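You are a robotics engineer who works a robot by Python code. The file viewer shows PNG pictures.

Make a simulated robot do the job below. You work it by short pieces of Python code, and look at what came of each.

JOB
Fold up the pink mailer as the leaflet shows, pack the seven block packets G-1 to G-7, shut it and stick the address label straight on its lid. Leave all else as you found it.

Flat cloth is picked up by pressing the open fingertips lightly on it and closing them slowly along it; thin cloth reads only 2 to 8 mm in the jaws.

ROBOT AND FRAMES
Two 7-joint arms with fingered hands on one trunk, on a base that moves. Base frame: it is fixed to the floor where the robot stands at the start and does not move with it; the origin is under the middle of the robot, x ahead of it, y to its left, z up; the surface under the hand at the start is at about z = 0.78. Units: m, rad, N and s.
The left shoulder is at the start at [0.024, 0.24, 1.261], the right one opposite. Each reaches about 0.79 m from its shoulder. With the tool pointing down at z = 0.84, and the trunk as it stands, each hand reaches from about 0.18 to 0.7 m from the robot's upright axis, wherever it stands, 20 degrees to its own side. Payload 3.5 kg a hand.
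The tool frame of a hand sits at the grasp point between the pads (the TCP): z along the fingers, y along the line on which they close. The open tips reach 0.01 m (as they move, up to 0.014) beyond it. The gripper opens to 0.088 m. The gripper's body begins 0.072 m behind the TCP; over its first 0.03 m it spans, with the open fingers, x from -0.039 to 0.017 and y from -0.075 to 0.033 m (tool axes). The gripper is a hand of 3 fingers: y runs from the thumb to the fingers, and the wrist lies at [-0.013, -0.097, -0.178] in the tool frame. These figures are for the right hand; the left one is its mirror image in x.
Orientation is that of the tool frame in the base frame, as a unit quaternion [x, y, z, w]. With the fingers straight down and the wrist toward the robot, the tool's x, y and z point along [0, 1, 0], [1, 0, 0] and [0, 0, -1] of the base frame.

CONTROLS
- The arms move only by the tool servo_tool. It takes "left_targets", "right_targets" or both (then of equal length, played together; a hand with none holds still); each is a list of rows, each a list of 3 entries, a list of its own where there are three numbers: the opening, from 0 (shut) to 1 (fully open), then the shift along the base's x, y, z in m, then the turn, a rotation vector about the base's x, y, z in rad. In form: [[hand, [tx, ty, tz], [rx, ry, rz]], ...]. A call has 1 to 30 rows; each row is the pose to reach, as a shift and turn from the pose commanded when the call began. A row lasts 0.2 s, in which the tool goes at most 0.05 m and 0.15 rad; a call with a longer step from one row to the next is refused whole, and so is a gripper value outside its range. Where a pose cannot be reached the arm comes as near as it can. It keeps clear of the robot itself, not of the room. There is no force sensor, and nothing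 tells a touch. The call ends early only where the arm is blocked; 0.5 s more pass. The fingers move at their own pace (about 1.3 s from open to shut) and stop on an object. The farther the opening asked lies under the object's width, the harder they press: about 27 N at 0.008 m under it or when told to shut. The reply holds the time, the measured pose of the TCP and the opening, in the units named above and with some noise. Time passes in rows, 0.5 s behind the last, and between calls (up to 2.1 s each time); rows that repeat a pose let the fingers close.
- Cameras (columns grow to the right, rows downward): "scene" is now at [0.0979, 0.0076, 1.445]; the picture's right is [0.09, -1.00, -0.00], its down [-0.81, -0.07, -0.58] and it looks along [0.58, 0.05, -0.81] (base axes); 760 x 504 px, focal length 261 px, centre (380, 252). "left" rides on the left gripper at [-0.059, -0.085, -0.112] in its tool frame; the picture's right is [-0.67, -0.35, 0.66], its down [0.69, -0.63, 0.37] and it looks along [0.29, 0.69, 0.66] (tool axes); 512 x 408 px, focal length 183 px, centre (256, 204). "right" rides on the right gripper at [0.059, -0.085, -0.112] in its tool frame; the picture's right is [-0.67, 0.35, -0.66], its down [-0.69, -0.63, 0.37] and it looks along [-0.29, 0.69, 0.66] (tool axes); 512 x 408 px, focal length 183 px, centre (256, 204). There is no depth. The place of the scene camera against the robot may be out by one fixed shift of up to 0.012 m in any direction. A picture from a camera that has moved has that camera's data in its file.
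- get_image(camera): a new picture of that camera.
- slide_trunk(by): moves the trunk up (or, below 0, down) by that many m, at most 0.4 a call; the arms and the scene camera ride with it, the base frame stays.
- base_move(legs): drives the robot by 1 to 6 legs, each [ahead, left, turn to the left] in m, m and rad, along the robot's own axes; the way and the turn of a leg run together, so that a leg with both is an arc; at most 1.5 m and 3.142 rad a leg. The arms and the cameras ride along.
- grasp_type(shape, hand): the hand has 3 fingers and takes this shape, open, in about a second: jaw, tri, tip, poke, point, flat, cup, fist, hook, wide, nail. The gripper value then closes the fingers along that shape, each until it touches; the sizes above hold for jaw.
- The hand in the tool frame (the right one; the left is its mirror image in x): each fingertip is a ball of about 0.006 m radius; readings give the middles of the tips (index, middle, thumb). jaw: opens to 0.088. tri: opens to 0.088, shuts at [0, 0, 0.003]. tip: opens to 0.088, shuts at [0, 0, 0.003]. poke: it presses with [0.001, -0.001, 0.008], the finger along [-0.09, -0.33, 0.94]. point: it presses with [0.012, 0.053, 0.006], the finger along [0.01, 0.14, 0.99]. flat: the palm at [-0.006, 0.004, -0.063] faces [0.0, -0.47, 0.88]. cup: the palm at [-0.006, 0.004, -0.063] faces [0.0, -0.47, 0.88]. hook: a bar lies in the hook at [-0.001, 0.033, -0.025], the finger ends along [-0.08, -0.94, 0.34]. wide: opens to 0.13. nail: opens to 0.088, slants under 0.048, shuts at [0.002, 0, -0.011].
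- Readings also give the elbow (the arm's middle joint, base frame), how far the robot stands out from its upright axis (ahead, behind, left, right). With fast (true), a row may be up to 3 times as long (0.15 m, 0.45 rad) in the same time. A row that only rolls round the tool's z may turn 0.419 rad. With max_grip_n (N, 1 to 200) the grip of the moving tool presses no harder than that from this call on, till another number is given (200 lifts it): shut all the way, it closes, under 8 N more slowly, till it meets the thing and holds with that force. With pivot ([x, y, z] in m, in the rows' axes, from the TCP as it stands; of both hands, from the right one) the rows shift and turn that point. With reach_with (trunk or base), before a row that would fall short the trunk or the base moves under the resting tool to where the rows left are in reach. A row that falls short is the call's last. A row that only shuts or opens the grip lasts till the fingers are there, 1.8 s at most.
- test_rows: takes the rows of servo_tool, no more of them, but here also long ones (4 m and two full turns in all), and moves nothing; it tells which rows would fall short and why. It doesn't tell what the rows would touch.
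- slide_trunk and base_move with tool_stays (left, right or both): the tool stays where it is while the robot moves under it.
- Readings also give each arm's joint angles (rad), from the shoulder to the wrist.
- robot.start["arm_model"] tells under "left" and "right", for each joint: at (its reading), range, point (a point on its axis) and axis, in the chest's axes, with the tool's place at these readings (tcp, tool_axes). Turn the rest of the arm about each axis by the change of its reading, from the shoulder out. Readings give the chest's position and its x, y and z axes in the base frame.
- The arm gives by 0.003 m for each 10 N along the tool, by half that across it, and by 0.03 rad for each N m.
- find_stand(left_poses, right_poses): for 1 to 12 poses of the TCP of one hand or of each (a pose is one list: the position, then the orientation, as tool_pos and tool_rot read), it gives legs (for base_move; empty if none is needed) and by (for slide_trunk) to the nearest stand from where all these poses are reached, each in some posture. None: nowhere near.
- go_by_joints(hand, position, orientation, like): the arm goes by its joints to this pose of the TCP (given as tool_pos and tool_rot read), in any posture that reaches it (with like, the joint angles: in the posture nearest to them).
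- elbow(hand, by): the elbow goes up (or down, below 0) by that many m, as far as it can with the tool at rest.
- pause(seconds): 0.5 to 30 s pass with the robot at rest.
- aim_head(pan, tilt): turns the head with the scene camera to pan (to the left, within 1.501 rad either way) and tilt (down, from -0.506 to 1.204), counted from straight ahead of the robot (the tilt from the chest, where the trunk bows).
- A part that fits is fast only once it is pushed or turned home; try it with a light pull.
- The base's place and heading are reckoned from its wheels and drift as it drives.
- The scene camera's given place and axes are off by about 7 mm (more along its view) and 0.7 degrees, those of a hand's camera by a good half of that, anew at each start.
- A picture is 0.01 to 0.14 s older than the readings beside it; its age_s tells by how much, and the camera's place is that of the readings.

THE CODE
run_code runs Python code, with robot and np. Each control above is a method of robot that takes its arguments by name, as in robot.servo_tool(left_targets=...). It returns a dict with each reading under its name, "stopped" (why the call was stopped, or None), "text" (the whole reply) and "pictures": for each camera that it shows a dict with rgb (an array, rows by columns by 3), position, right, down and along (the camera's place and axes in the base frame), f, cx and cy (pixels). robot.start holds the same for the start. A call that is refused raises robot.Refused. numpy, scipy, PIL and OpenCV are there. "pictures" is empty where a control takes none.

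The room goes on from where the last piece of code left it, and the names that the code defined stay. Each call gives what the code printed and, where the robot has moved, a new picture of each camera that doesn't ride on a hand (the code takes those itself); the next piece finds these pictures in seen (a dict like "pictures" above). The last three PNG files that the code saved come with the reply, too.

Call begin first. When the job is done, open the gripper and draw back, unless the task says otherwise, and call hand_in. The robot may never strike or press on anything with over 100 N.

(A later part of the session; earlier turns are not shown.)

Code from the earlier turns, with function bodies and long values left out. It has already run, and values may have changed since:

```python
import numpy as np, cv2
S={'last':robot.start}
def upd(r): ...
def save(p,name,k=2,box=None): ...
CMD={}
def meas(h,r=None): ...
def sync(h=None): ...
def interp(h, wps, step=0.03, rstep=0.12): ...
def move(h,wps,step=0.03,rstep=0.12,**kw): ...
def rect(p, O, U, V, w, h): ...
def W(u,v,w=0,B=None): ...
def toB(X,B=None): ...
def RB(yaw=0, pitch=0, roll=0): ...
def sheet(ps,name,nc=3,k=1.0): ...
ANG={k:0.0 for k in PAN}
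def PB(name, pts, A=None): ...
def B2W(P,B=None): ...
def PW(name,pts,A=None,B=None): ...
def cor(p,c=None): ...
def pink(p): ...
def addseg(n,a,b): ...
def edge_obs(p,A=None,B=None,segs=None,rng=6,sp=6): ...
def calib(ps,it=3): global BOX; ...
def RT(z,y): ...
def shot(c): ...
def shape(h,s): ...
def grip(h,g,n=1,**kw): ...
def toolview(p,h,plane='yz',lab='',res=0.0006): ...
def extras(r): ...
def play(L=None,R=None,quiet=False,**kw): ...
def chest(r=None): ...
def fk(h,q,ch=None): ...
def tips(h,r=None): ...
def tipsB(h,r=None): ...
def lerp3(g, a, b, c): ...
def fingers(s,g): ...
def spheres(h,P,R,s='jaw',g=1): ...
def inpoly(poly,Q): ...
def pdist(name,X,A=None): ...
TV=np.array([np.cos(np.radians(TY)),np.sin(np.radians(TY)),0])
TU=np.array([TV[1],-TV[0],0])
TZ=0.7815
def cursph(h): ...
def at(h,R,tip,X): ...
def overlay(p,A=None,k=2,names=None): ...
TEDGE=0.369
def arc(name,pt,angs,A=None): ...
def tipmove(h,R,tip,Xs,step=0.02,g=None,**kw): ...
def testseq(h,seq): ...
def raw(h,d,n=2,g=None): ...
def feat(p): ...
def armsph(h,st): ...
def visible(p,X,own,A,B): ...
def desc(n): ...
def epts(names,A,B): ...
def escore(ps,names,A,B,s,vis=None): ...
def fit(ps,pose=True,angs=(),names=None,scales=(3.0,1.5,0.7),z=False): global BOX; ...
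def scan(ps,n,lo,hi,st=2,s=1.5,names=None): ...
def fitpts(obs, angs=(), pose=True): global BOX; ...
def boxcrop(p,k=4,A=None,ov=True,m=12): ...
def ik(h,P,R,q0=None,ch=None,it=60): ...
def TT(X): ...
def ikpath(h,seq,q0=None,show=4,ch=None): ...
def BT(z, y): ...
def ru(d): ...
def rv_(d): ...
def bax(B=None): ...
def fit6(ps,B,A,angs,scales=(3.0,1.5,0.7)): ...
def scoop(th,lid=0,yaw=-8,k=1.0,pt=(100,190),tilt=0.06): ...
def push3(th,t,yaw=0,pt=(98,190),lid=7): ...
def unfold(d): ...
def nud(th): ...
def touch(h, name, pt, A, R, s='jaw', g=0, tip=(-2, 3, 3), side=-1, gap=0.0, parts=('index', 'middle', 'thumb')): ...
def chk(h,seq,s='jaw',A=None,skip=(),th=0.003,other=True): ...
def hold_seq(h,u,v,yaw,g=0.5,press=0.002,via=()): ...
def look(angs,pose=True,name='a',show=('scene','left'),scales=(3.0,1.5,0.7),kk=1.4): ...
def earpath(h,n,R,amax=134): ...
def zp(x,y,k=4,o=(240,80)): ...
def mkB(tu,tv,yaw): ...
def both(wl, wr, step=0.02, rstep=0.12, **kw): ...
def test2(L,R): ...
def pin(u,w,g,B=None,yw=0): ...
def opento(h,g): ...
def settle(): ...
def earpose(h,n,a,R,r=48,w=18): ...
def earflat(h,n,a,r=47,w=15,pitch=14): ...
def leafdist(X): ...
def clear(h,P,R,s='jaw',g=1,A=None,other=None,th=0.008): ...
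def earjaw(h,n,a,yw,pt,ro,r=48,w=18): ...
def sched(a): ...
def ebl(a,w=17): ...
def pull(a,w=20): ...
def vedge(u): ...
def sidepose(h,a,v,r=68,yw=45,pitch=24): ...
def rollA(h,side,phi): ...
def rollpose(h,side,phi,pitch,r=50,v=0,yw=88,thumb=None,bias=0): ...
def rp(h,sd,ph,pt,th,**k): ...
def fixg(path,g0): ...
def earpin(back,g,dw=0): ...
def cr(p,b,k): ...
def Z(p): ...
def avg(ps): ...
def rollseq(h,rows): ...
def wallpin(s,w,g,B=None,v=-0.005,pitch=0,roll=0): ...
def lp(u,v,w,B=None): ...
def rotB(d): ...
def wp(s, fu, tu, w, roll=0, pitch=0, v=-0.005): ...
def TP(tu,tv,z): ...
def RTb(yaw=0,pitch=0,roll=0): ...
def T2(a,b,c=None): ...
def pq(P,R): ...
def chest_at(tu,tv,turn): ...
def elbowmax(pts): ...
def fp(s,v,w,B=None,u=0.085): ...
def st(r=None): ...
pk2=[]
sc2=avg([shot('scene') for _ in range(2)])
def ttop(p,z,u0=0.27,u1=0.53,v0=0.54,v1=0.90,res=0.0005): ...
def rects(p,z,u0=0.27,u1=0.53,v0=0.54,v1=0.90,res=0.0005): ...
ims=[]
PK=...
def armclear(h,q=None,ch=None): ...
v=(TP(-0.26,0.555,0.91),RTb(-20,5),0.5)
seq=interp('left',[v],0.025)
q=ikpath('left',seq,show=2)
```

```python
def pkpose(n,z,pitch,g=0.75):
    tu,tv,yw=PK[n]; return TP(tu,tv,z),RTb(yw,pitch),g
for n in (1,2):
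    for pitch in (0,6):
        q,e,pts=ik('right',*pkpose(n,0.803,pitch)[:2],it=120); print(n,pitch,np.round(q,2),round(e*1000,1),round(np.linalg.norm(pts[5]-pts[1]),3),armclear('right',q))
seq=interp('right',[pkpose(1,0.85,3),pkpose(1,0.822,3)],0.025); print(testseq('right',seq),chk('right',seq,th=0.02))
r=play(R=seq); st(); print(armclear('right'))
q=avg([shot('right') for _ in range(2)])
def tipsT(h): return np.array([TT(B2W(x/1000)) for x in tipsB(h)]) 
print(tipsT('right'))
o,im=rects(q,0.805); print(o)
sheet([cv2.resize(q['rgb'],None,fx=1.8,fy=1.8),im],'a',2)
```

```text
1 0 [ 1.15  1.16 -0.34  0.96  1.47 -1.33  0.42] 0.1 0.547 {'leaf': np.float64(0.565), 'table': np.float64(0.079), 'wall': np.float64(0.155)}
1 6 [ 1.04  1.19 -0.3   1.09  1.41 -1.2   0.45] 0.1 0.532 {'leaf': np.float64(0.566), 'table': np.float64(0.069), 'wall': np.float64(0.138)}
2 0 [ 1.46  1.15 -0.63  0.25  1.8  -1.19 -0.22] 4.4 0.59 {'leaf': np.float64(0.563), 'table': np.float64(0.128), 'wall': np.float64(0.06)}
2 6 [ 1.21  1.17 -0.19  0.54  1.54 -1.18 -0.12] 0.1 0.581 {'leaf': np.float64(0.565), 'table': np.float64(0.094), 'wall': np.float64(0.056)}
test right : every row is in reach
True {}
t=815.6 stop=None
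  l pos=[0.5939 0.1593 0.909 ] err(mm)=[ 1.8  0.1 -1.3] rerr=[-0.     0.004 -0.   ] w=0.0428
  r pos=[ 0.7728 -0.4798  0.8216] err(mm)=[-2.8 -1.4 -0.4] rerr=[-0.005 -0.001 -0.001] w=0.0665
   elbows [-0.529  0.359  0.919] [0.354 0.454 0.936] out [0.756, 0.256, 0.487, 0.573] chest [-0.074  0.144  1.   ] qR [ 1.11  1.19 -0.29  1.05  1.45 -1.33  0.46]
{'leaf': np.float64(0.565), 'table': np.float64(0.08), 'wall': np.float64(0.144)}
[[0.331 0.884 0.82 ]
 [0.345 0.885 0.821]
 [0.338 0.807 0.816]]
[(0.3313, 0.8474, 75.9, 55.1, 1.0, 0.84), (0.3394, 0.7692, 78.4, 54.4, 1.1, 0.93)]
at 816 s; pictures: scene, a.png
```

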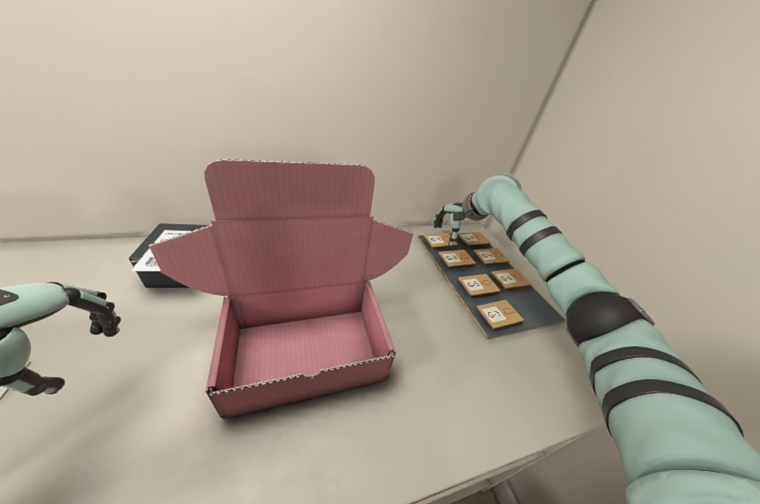

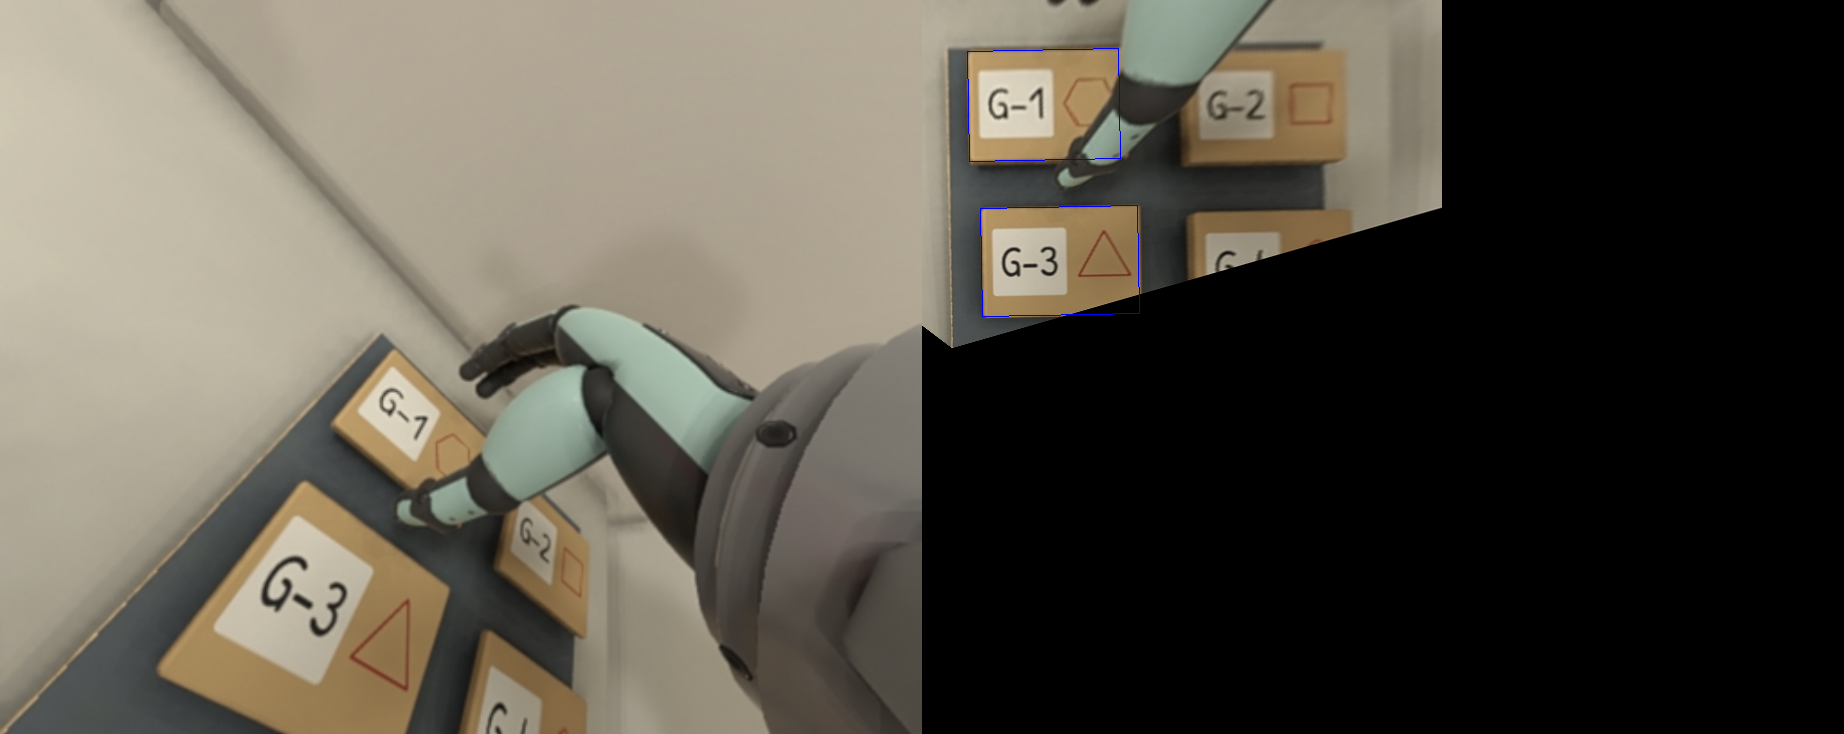

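```python
def pick(n,pitch=1.5,off=(0,0),zg=0.8035,hover=True):
    P,R,g=pkpose(n,0.822,pitch); P=P+TP(off[0],off[1],0)
    if hover: move('right',[(P+[0,0,0.025],R,g),(P,R,g,2)],step=0.025,quiet=True)
    else: move('right',[(P,R,g,1)],quiet=True)
    e=meas('right')[0]-P; e[2]=0; P=P-np.clip(e,-0.003,0.003)
    Pg=np.r_[P[:2],zg]
    move('right',[(Pg,R,g,3)],quiet=True); print('down',tipsT('right').ravel())
    r=move('right',[(Pg,R,0.5,4)],quiet=True,max_grip_n=8); print('closed',r['right_grip_width'],tipsT('right').ravel())
    r=move('right',[(Pg+[0,0,0.012],R,0.5,2),(Pg+[0,0,0.045],R,0.5,2)],quiet=True); print('lifted',r['right_grip_width'])
    return shot('right')
q=pick(1,off=(-0.003,0.0),hover=False)
save(q,'a',2)
```

```text
down [0.326 0.887 0.8   0.34  0.888 0.801 0.333 0.809 0.798]
closed 0.0509 [0.326 0.877 0.8   0.34  0.879 0.8   0.333 0.814 0.799]
lifted 0.0509
at 820 s; pictures: scene, a.png
```

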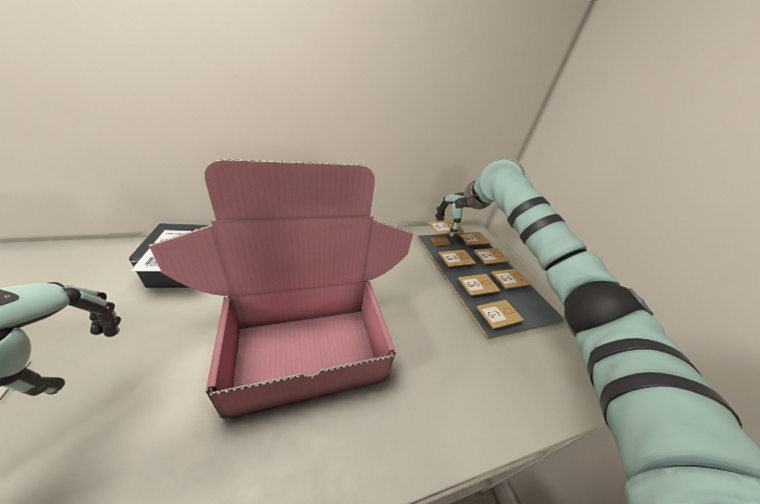

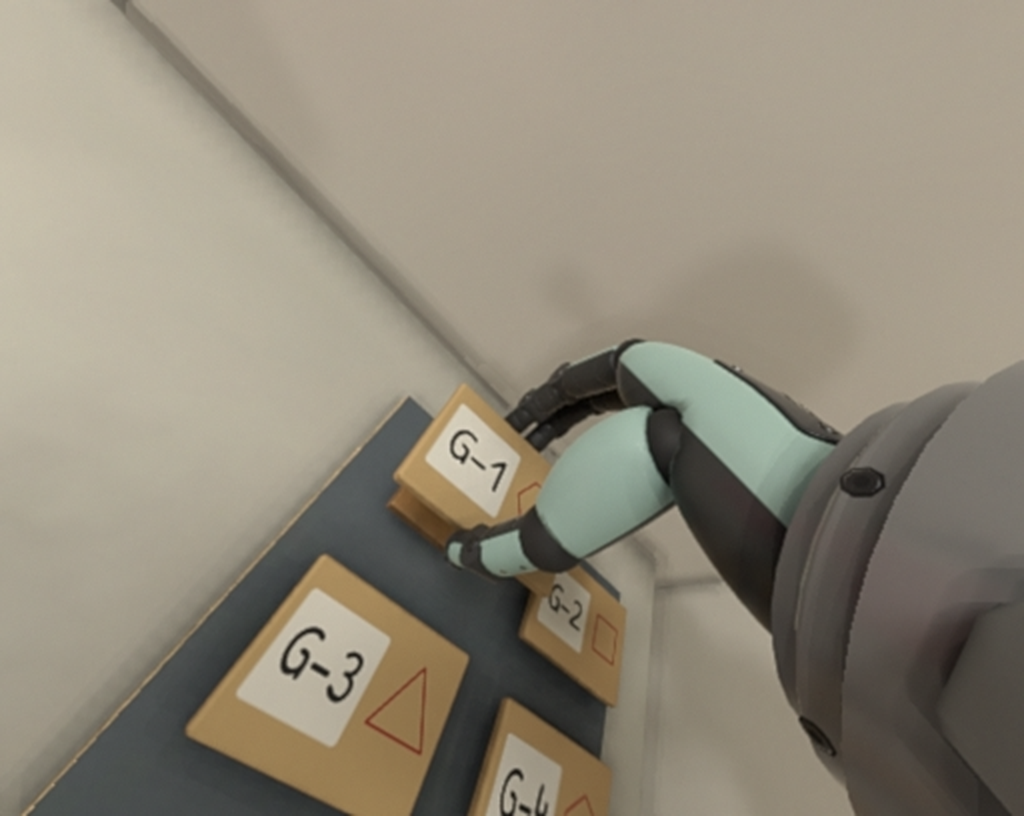

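```python
ANG.update(back=87.5,front=87,lid=3)
for u in (-0.045,0.045):
  for v in (0.005,0.012,0.018):
    for pitch in (1.5,-4):
        res={}
        for w in (0.0105,0.05,0.1):
            for k,vv in clear('right',W(u,v,w),RB(0,pitch),'jaw',0.7,ANG,None,0.012).items():
                if not k.startswith(('base','table')): res[k]=min(vv,res.get(k,99))
        print(u,v,pitch,res)
```

```text
-0.045 0.005 1.5 {'back:middle': 8, 'lid:middle': 9}
-0.045 0.005 -4 {'back:middle': 5, 'back:middle_tip': 12, 'lid:middle': 7}
-0.045 0.012 1.5 {'back:middle': 1, 'back:middle_tip': 5, 'lid:middle': 2, 'lid:middle_tip': 8}
-0.045 0.012 -4 {'back:index': 11, 'back:middle': -2, 'back:middle_tip': 5, 'lid:middle': 0, 'lid:middle_tip': 7}
-0.045 0.018 1.5 {'back:index': 7, 'back:index_tip': 8, 'back:middle': -5, 'back:middle_tip': -1, 'lid:index': 9, 'lid:middle': -4, 'lid:index_tip': 11, 'lid:middle_tip': 2}
-0.045 0.018 -4 {'back:index': 5, 'back:index_tip': 8, 'back:middle': -7, 'back:middle_tip': -1, 'lid:index': 7, 'lid:middle': -6, 'lid:index_tip': 10, 'lid:middle_tip': 1}
0.045 0.005 1.5 {'back:middle': 8, 'lid:middle': 9}
0.045 0.005 -4 {'back:middle': 5, 'back:middle_tip': 12, 'lid:middle': 7}
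0.045 0.012 1.5 {'back:middle': 1, 'back:middle_tip': 5, 'lid:middle': 2, 'lid:middle_tip': 8}
0.045 0.012 -4 {'back:index': 11, 'back:middle': -2, 'back:middle_tip': 5, 'lid:middle': 0, 'lid:middle_tip': 7}
0.045 0.018 1.5 {'back:index': 7, 'back:index_tip': 8, 'back:middle': -5, 'back:middle_tip': -1, 'lid:index': 9, 'lid:middle': -4, 'lid:index_tip': 11, 'lid:middle_tip': 2}
0.045 0.018 -4 {'back:index': 5, 'back:index_tip': 8, 'back:middle': -7, 'back:middle_tip': -1, 'lid:index': 7, 'lid:middle': -6, 'lid:index_tip': 10, 'lid:middle_tip': 1}
at 820 s; pictures: none, as the robot has not moved
```

```python
def trunk(by):
    z0=S['last']['chest position'][2]; g={h:CMD[h][2] for h in CMD}
    r=upd(robot.slide_trunk(by=by,tool_stays='both')); sync()
    for h in CMD: CMD[h][2]=g[h]
    print('trunk',r['stopped'],round(r['chest position'][2]-z0,3),armclear('left'),armclear('right'),r['right_grip_width'])
move('right',[(TP(0.33,0.73,0.89),RTb(1,1.5),0.5)],step=0.025,quiet=True); st()
trunk(0.15); st()
def carry(u,v=0.002):
    return [(TP(0.27,0.59,0.915),RTb(1,1.5),0.5),(W(0.16,-0.02,0.132),RB(0,1.5),0.5),(W(u,v-0.004,0.125),RB(0,1.5),0.5)]
seq=interp('right',carry(-0.045)+[(W(-0.045,0.002,0.011),RB(0,1.5),0.5)],0.025)
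print(testseq('right',seq),chk('right',seq,th=0.012,skip=('base','table'))); ikpath('right',seq,show=5)
```

```text
   elbows [-0.531  0.356  0.919] [0.43  0.356 1.004] out [0.637, 0.256, 0.486, 0.588] chest [-0.074  0.144  1.   ] qR [ 0.59  1.61  0.    1.63  1.75 -1.38  0.8 ]
trunk None 0.165 {'leaf': np.float64(0.138), 'table': np.float64(0.156), 'wall': np.float64(0.802)} {'leaf': np.float64(0.66), 'table': np.float64(0.206), 'wall': np.float64(0.104)} 0.0503
   elbows [-0.481  0.242  0.977] [0.392 0.336 1.06 ] out [0.636, 0.256, 0.456, 0.57] chest [-0.06   0.077  1.166] qR [ 0.6   1.13 -0.33  1.31  1.32 -1.14  0.59]
test right : every row is in reach
True {}
   0 [ 0.54  1.17 -0.32  1.43  1.3  -1.15  0.68] err 0.0 elbow [0.404 0.326 1.064] wrist [0.339 0.606 1.067]
   6 [ 0.17  1.4  -0.17  2.04  1.21 -1.23  1.18] err 0.0 elbow [0.45  0.255 1.106] wrist [0.284 0.489 1.09 ]
   13 [ 0.59  1.07 -0.53  2.23  1.16 -1.83  1.71] err 0.0 elbow [0.382 0.339 1.039] wrist [0.13  0.468 1.091]
   20 [ 0.91  0.6  -0.8   1.97  1.13 -2.16  1.99] err 0.0 elbow [0.238 0.415 1.003] wrist [-0.029  0.48   1.085]
   27 [ 0.89  0.46 -1.03  1.64  0.77 -1.76  1.9 ] err 0.0 elbow [0.2   0.403 0.976] wrist [-0.075  0.487  0.97 ]
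   max err mm 0.0
at 825 s; pictures: scene
```

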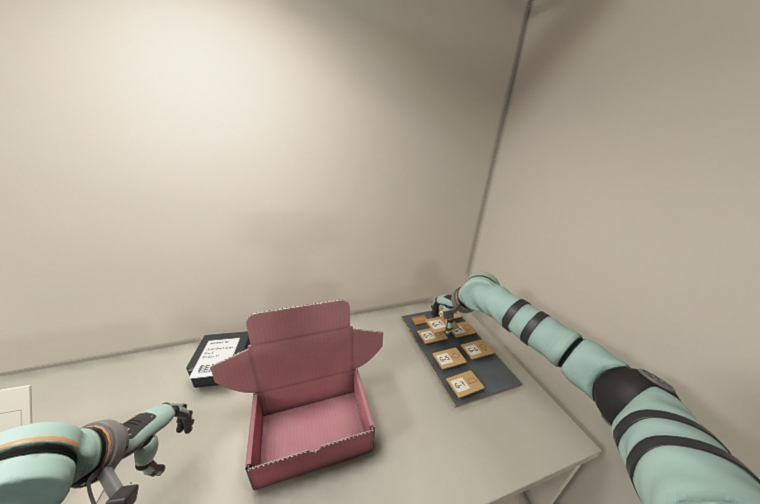

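```python
upd(robot.aim_head(pan=-0.25,tilt=0.85))
move('right',carry(-0.045),step=0.025,quiet=True); st()
r=move('right',[(W(-0.045,0.002,0.04),RB(0,1.5),0.5),(W(-0.045,0.002,0.0115),RB(0,1.5),0.5,3)],step=0.02); print(tipsB('right'))
sheet([shot('left'),shot('right')],'a',2,1.8)
```

```text
elbows [-0.48   0.245  0.979] [0.194 0.422 1.006] out [0.57, 0.256, 0.458, 0.378] chest [-0.062  0.079  1.167] qR [ 0.98  0.48 -0.84  1.86  1.11 -2.19  2.03]
t=834.2 stop=None
  l pos=[0.594  0.1597 0.9096] err(mm)=[0.6 0.9 2.8] rerr=[0. 0. 0.] w=0.0428
  r pos=[ 0.5949 -0.0143  0.7953] err(mm)=[-0.1  1.5  0.5] rerr=[-0.002 -0.001 -0.001] w=0.053
[[-51.4  31.1   9.7]
 [-37.5  32.2   9.8]
 [-48.1 -32.4   8. ]]
at 834 s; pictures: scene, a.png
```

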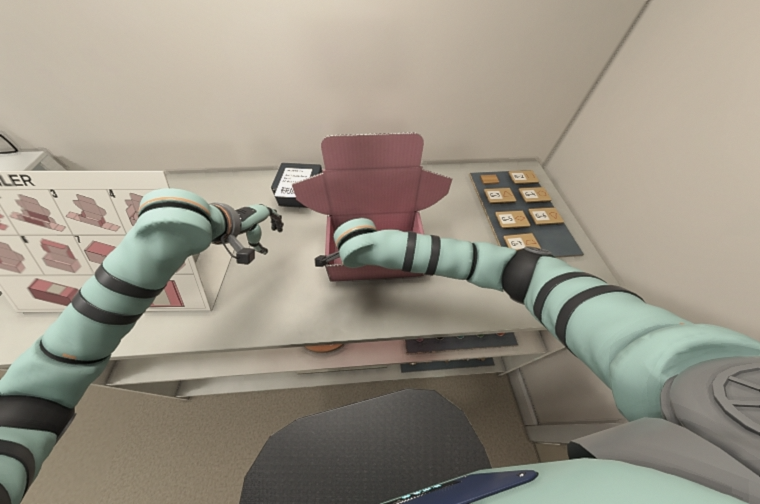

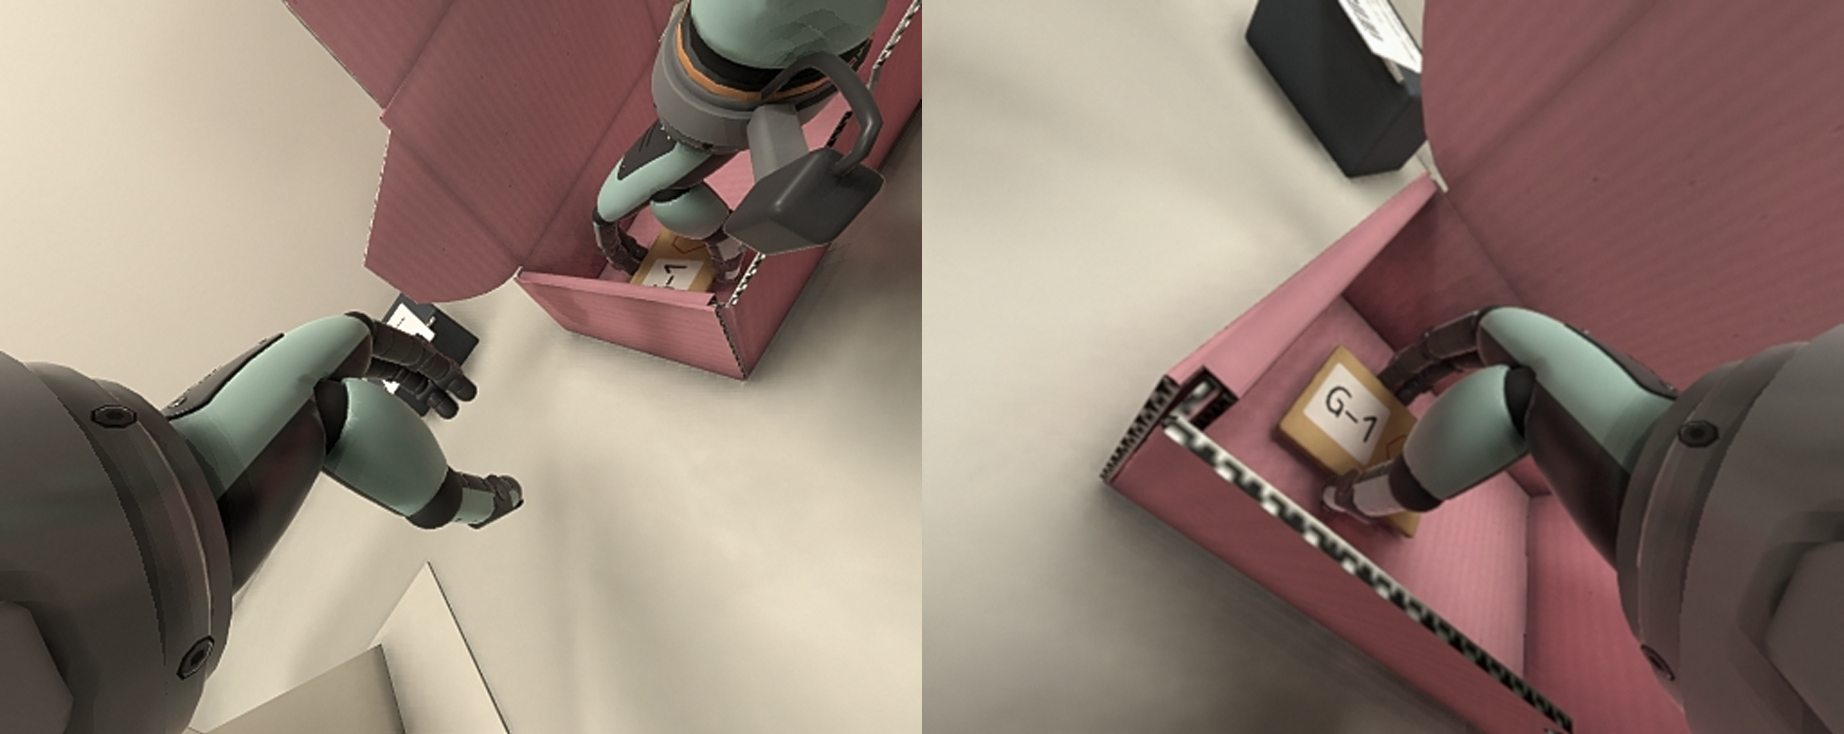

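```python
def release(u,w,v=0.002,pitch=1.5):
    R=RB(0,pitch)
    r=move('right',[(W(u,v,w),R,0.5,2),(W(u,v,w),R,0.74,4)],quiet=True); print('released',r['right_grip_width'],tipsB('right').ravel())
    move('right',[(W(u,v,w+0.015),R,0.74,2),(W(u,v-0.004,0.125),RB(0,1.5),0.74)],step=0.025,quiet=True)
    return shot('right')
def back():
    move('right',[(W(0.16,-0.02,0.132),RB(0,1.5),0.75),(TP(0.27,0.59,0.915),RTb(1,1.5),0.75),(TP(0.35,0.72,0.88),RTb(1,3),0.75)],step=0.03,quiet=True); st()
q1=release(-0.045,0.010)
back(); trunk(-0.15); st()
seq=interp('right',[pkpose(2,0.85,5),pkpose(2,0.822,5),pkpose(2,0.804,5)],0.025); print(testseq('right',seq))
save(q1,'a',1.8)
```

```text
released 0.0653 [-51.2  42.6   9.8 -36.8  41.   10.7 -46.1 -35.3   7.3]
   elbows [-0.481  0.246  0.98 ] [0.4   0.326 1.063] out [0.63, 0.256, 0.457, 0.579] chest [-0.061  0.078  1.168] qR [ 0.55  1.16 -0.34  1.31  1.31 -1.04  0.55]
trunk None -0.166 {'leaf': np.float64(0.093), 'table': np.float64(0.062), 'wall': np.float64(0.813)} {'leaf': np.float64(0.575), 'table': np.float64(0.162), 'wall': np.float64(0.062)} 0.0654
   elbows [-0.529  0.359  0.917] [0.436 0.334 1.019] out [0.632, 0.256, 0.485, 0.593] chest [-0.073  0.144  1.002] qR [ 0.4   1.68  0.09  1.64  1.75 -1.21  0.74]
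test right : every row is in reach
True
at 846 s; pictures: scene, a.png
```

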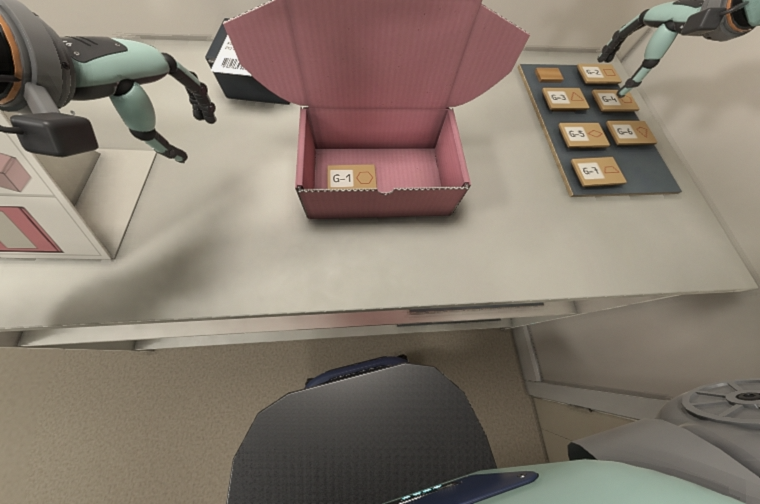

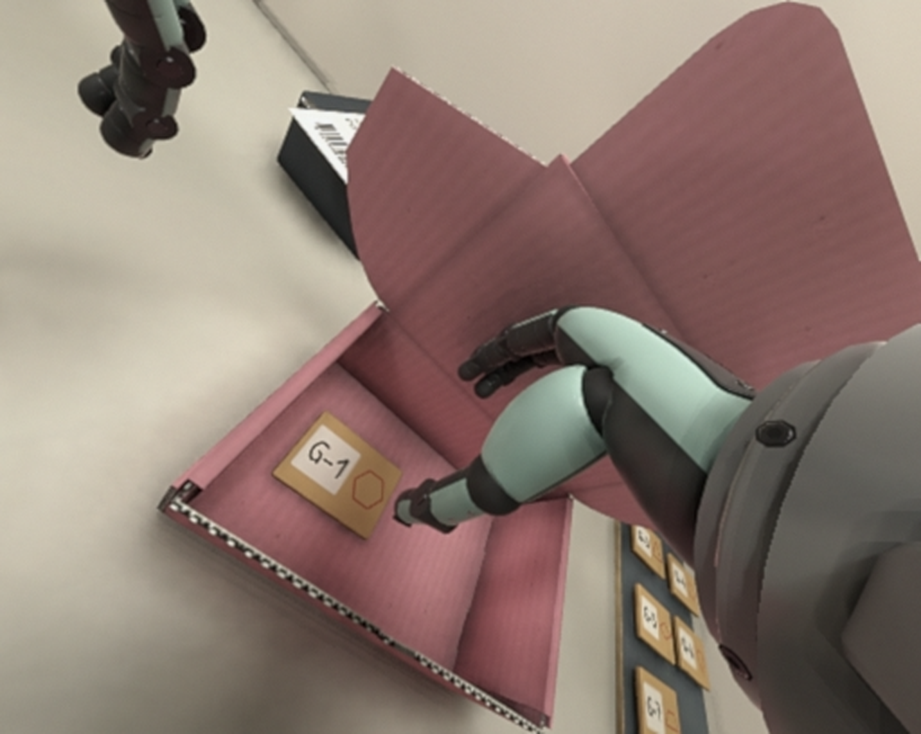

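```python
seq=interp('right',[pkpose(2,0.85,3),pkpose(2,0.822,3),pkpose(2,0.804,3)],0.025); ok=testseq('right',seq)
if ok:
    move('right',[pkpose(2,0.85,3),pkpose(2,0.822,3)+(2,)],step=0.025,quiet=True); st(); print(armclear('right'))
    q=avg([shot('right') for _ in range(2)]); print(tipsT('right')); o,im=rects(q,0.805); print(o)
    sheet([cv2.resize(q['rgb'],None,fx=1.8,fy=1.8),im],'a',2)
```

```text
test right : every row is in reach
   elbows [-0.526  0.355  0.919] [0.322 0.489 0.987] out [0.738, 0.256, 0.485, 0.685] chest [-0.073  0.144  1.002] qR [ 1.41  1.15 -0.28  0.32  1.53 -1.24 -0.19]
{'leaf': np.float64(0.564), 'table': np.float64(0.13), 'wall': np.float64(0.055)}
[[0.442 0.887 0.82 ]
 [0.456 0.885 0.821]
 [0.449 0.809 0.816]]
[(0.4442, 0.8465, 77.1, 54.2, 1.1, 0.83), (0.4487, 0.7662, 78.3, 54.5, 1.2, 0.91)]
at 848 s; pictures: scene, a.png
```

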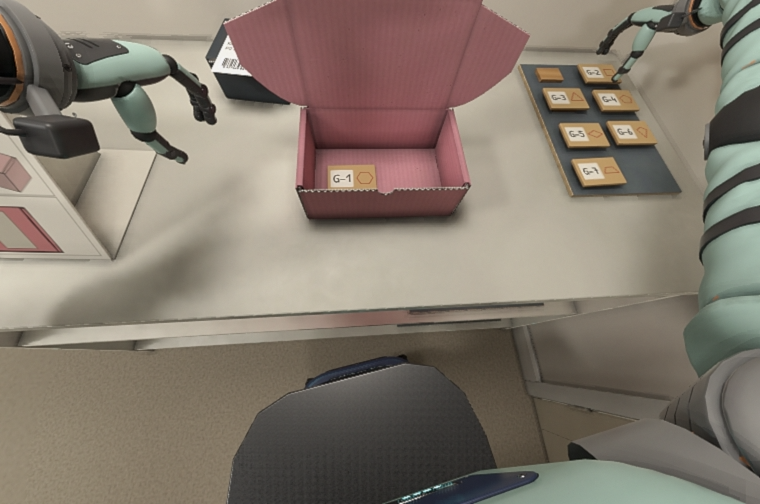

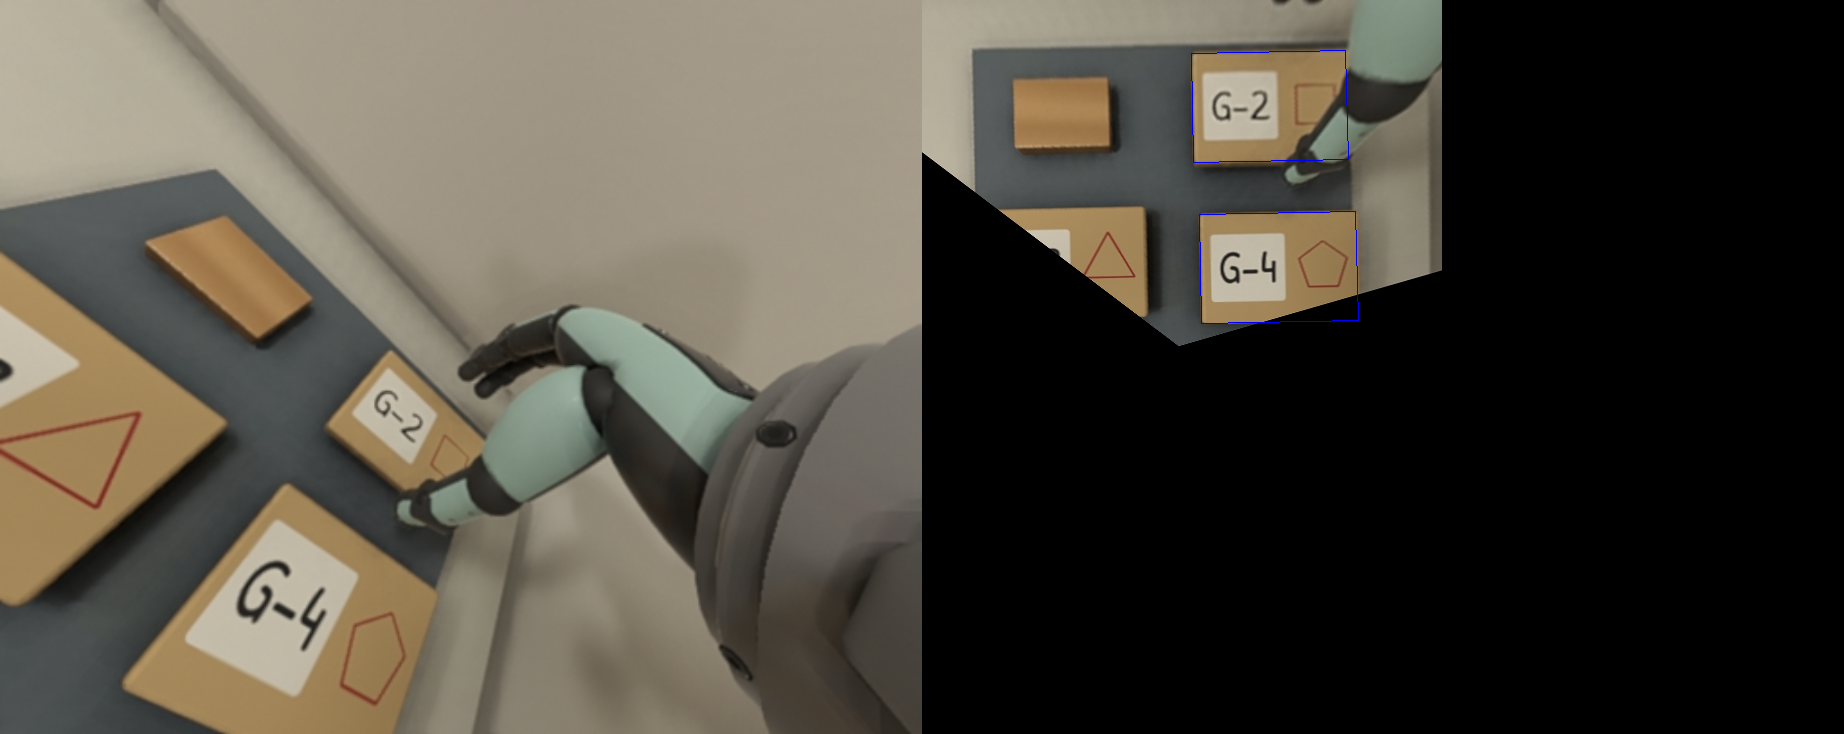

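```python
q=pick(2,pitch=3,off=(-0.002,0.0),zg=0.8045,hover=False)
assert 0.047<S['last']['right_grip_width']<0.057
move('right',[(TP(0.37,0.735,0.885),RTb(1,3),0.5)],step=0.025,quiet=True); st()
trunk(0.15)
def place(u,w,pitch=1.5):
    move('right',carry(u),step=0.025,quiet=True); print(S['last']['right_grip_width'],armclear('right'))
    assert 0.047<S['last']['right_grip_width']<0.057
    move('right',[(W(u,0.002,w+0.025),RB(0,pitch),0.5),(W(u,0.002,w+0.002),RB(0,pitch),0.5,2)],step=0.02,quiet=True)
    return release(u,w,pitch=pitch)
q2=place(0.043,0.0105,3)
sheet([q,q2],'a',2,1.8)
```

```text
down [0.438 0.887 0.802 0.452 0.886 0.803 0.444 0.809 0.798]
closed 0.0509 [0.437 0.879 0.801 0.451 0.88  0.802 0.445 0.815 0.8  ]
lifted 0.0509
   elbows [-0.528  0.359  0.916] [0.433 0.344 1.014] out [0.635, 0.256, 0.485, 0.602] chest [-0.072  0.143  1.   ] qR [ 0.48  1.66  0.04  1.53  1.79 -1.24  0.63]
trunk None 0.167 {'leaf': np.float64(0.137), 'table': np.float64(0.153), 'wall': np.float64(0.802)} {'leaf': np.float64(0.66), 'table': np.float64(0.211), 'wall': np.float64(0.101)} 0.0506
0.0505 {'leaf': np.float64(0.391), 'table': np.float64(0.156), 'wall': np.float64(0.216)}
released 0.0644 [ 39.7  41.1  11.1  52.3  41.6  11.4  44.3 -37.6   8.5]
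at 869 s; pictures: scene, a.png
```

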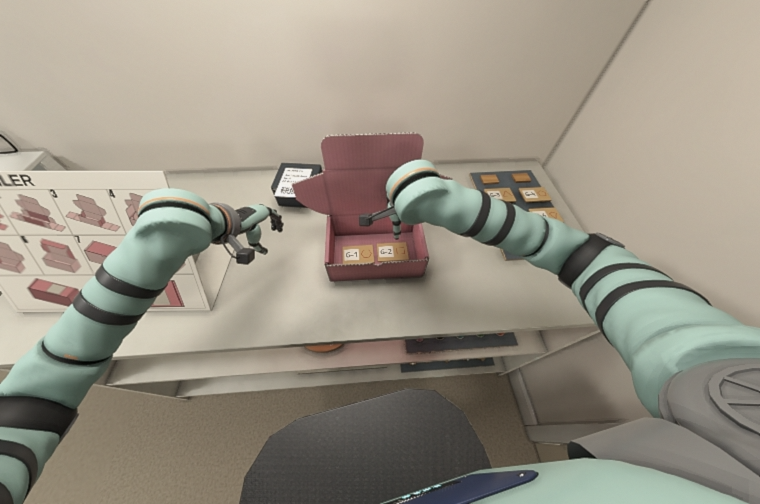

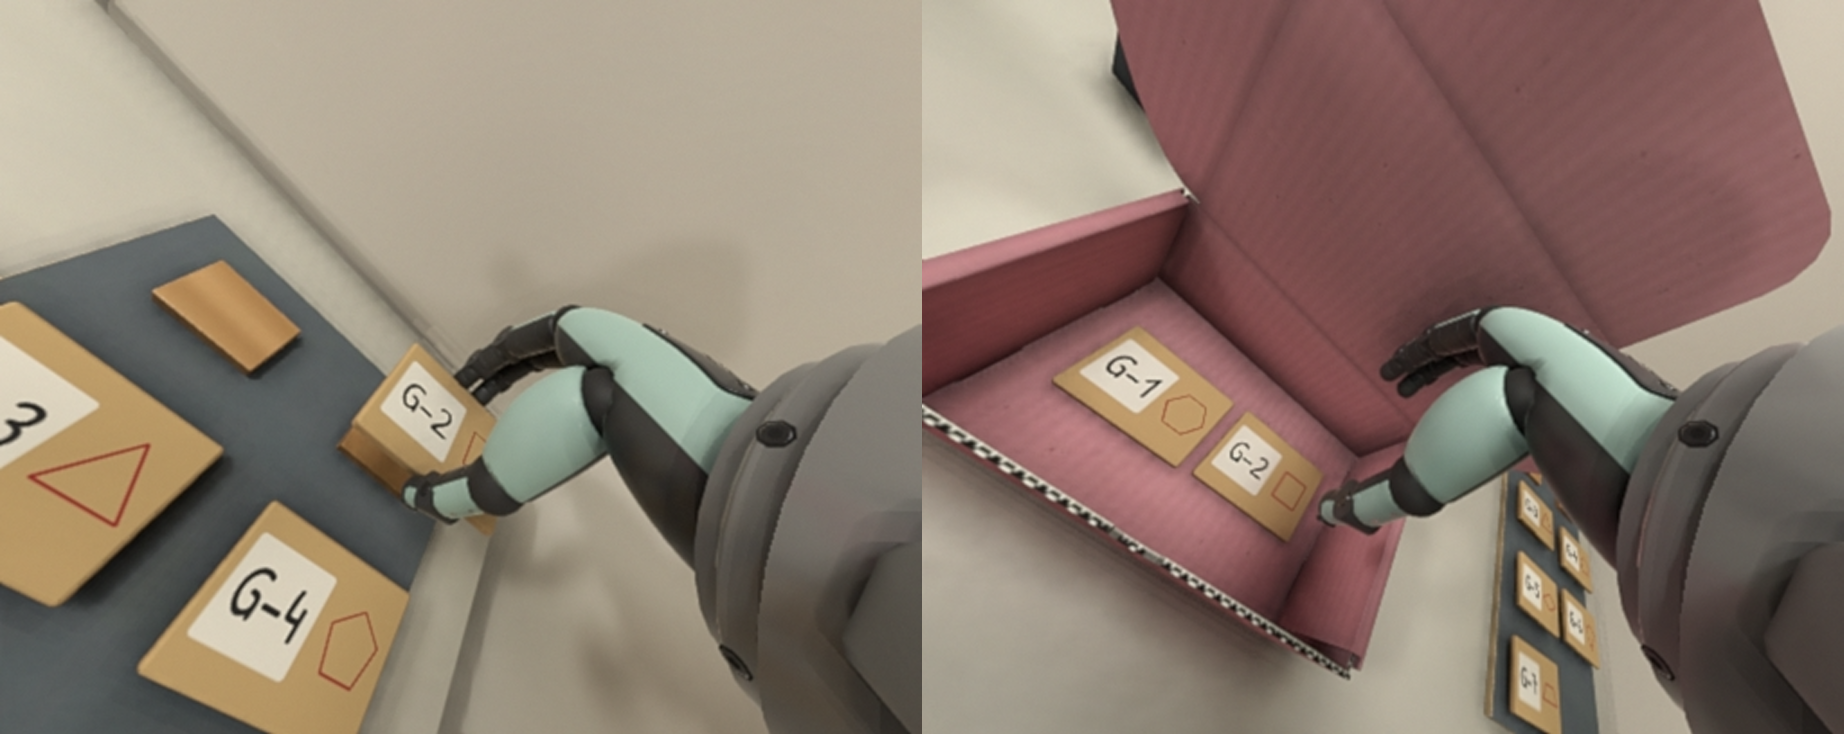

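```python
def fetch(n,tr,pitch=1.5):
    back()
    if tr: trunk(-tr)
    seq=interp('right',[pkpose(n,0.85,pitch),pkpose(n,0.822,pitch),pkpose(n,0.804,pitch)],0.025); assert testseq('right',seq)
    q=pick(n,pitch=pitch,off=(-0.002,0.0),zg=0.8045)
    assert 0.047<S['last']['right_grip_width']<0.057
    if tr:
        move('right',[(TP(0.36,0.72,0.885),RTb(1,pitch),0.5)],step=0.025,quiet=True); trunk(tr)
    else:
        P=CMD['right'][0]; move('right',[(np.r_[P[:2],0.88],CMD['right'][1],0.5)],step=0.025,quiet=True)
    return q
q=fetch(3,0.07); q2=place(-0.045,0.012)
sheet([q,q2],'a',2,1.8)
```

```text
elbows [-0.479  0.245  0.978] [0.402 0.325 1.07 ] out [0.63, 0.256, 0.455, 0.581] chest [-0.061  0.079  1.168] qR [ 0.55  1.17 -0.35  1.31  1.33 -1.02  0.53]
trunk None -0.073 {'leaf': np.float64(0.132), 'table': np.float64(0.096), 'wall': np.float64(0.806)} {'leaf': np.float64(0.622), 'table': np.float64(0.185), 'wall': np.float64(0.071)} 0.0656
test right : every row is in reach
down [0.336 0.807 0.802 0.349 0.808 0.802 0.342 0.729 0.801]
closed 0.051 [0.335 0.8   0.801 0.349 0.802 0.802 0.341 0.736 0.8  ]
lifted 0.051
trunk None 0.073 {'leaf': np.float64(0.139), 'table': np.float64(0.153), 'wall': np.float64(0.802)} {'leaf': np.float64(0.66), 'table': np.float64(0.213), 'wall': np.float64(0.096)} 0.0509
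0.0508 {'leaf': np.float64(0.309), 'table': np.float64(0.148), 'wall': np.float64(0.299)}
released 0.0663 [-49.7  39.4  10.6 -35.5  39.6   9.2 -44.2 -37.6   7.9]
at 894 s; pictures: scene, a.png
```

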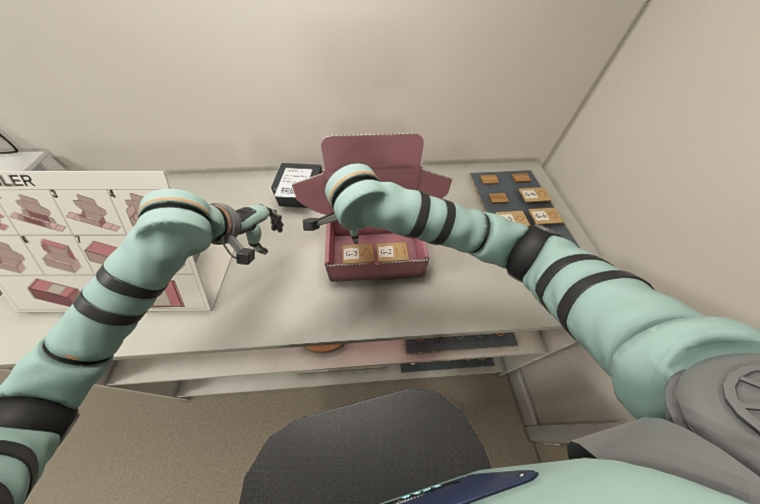

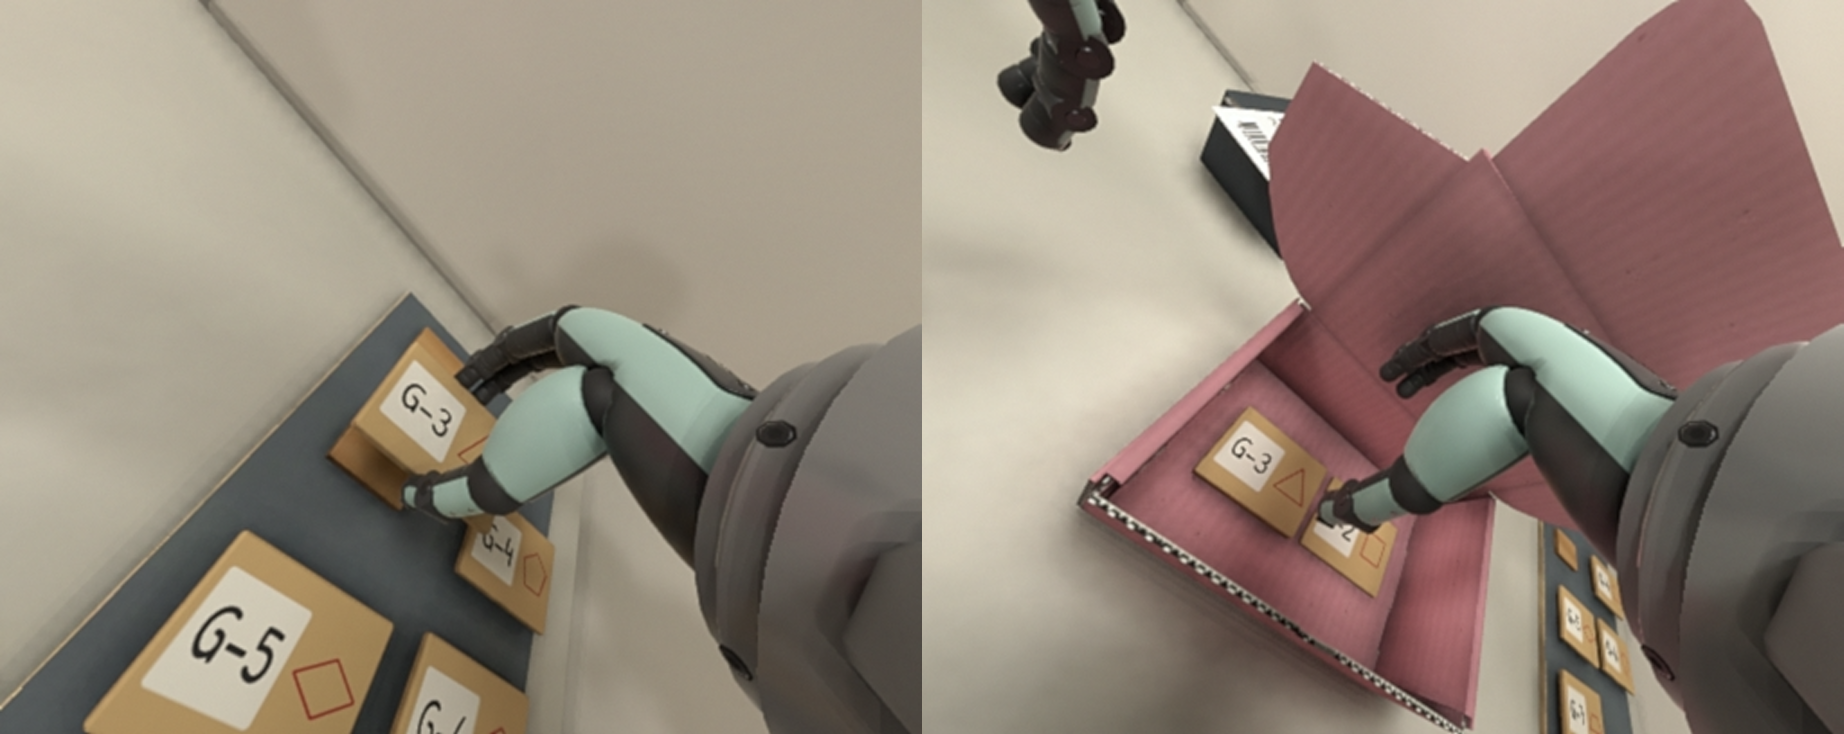

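```python
q=fetch(4,0.08); q2=place(0.043,0.012)
sheet([q,q2],'a',2,1.8)
```

```text
elbows [-0.48   0.244  0.975] [0.403 0.323 1.066] out [0.629, 0.256, 0.454, 0.581] chest [-0.062  0.078  1.168] qR [ 0.55  1.17 -0.35  1.31  1.32 -1.02  0.55]
trunk None -0.083 {'leaf': np.float64(0.129), 'table': np.float64(0.089), 'wall': np.float64(0.808)} {'leaf': np.float64(0.616), 'table': np.float64(0.185), 'wall': np.float64(0.069)} 0.0671
test right : every row is in reach
down [0.44  0.809 0.802 0.455 0.809 0.802 0.447 0.73  0.8  ]
closed 0.052 [0.441 0.802 0.801 0.454 0.803 0.802 0.447 0.737 0.801]
lifted 0.052
trunk None 0.081 {'leaf': np.float64(0.137), 'table': np.float64(0.152), 'wall': np.float64(0.802)} {'leaf': np.float64(0.659), 'table': np.float64(0.215), 'wall': np.float64(0.094)} 0.0519
0.0519 {'leaf': np.float64(0.388), 'table': np.float64(0.162), 'wall': np.float64(0.216)}
released 0.0659 [ 38.2  40.1  10.   53.7  41.2  12.   43.5 -36.5   9. ]
at 921 s; pictures: scene, a.png
```

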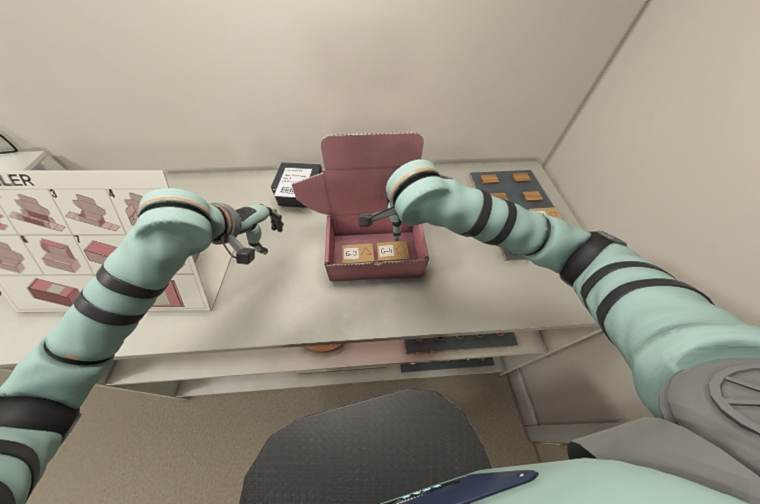

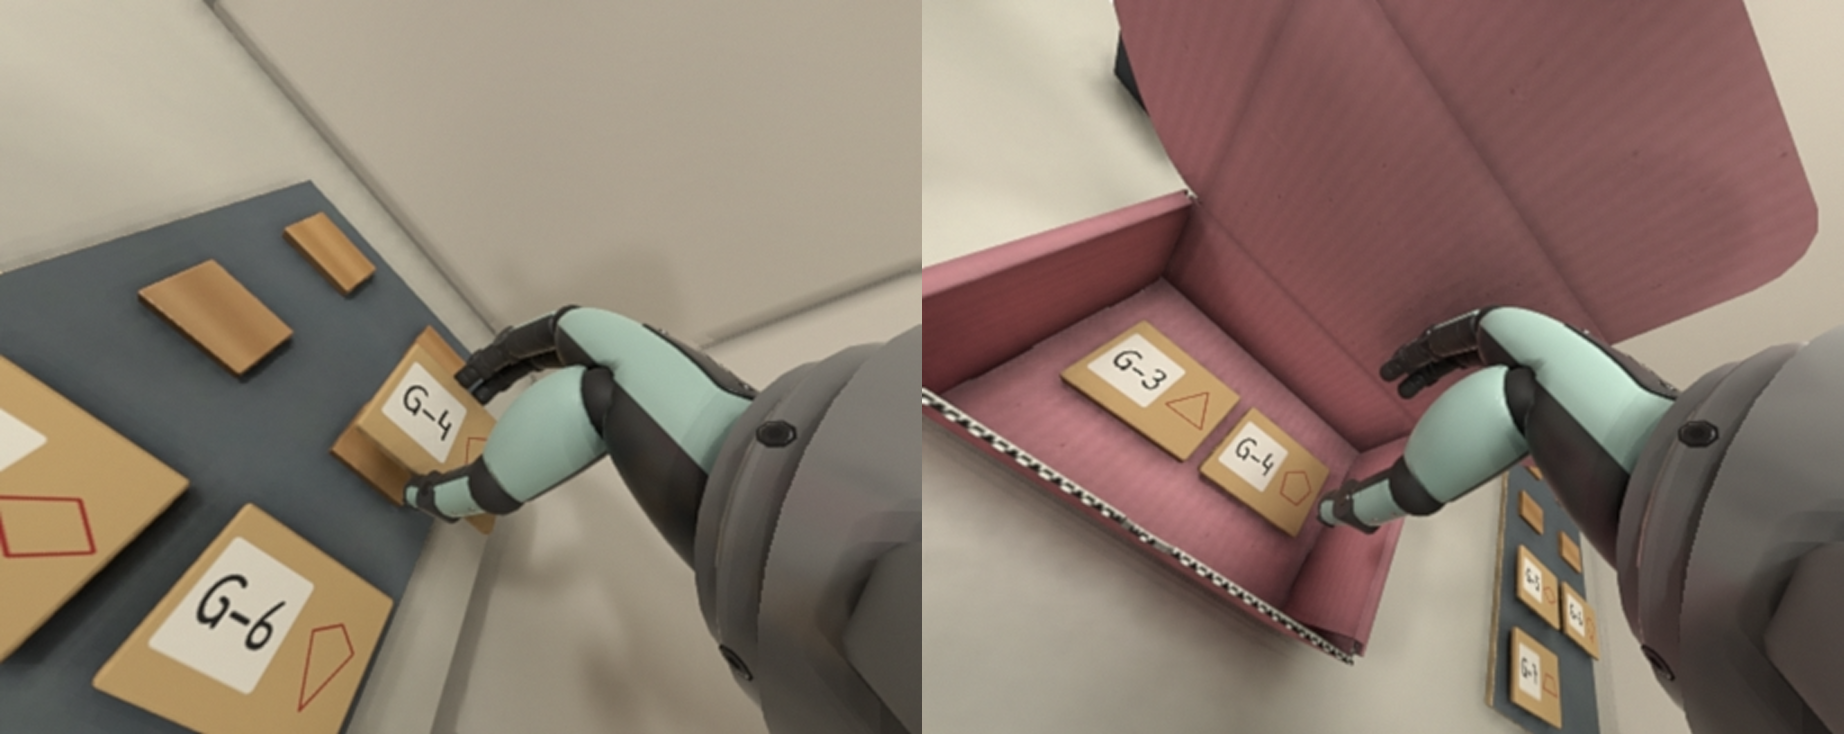

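```python
for z in (0.7893,0.7933,0.7973):
    o,im=rects(q2,z,u0=-0.16,u1=0.08,v0=0.52,v1=0.66); print(z,o)
q=fetch(5,0); q2=place(-0.045,0.0175)
sheet([q,q2],'a',2,1.8)
```

```text
0.7893 [(-0.0439, 0.6, 173.7, 74.5, 2.0, 0.81), (-0.0543, 0.543, 159.0, 35.5, -0.0, 0.73)]
0.7933 [(-0.0444, 0.5981, 170.7, 73.2, 2.2, 0.79), (-0.0548, 0.542, 157.0, 34.5, -0.0, 0.74)]
0.7973 [(-0.0446, 0.5963, 167.9, 72.0, 2.1, 0.81), (-0.0547, 0.5408, 154.1, 34.4, 1.2, 0.73)]
   elbows [-0.474  0.246  0.973] [0.401 0.327 1.073] out [0.627, 0.256, 0.453, 0.582] chest [-0.062  0.078  1.168] qR [ 0.56  1.19 -0.39  1.31  1.35 -1.02  0.55]
test right : every row is in reach
down [0.335 0.71  0.804 0.35  0.711 0.805 0.341 0.633 0.803]
closed 0.0516 [0.335 0.704 0.803 0.35  0.705 0.805 0.341 0.642 0.805]
lifted 0.0466
Traceback (most recent call last):
  File "code176", line 4, in <module>
    q=fetch(5,0); q2=place(-0.045,0.0175)
  File "code174", line 7, in fetch
    assert 0.047<S['last']['right_grip_width']<0.057
           ^^^^^^^^^^^^^^^^^^^^^^^^^^^^^^^^^^^^^^^^^
AssertionError
at 931 s; pictures: scene
```

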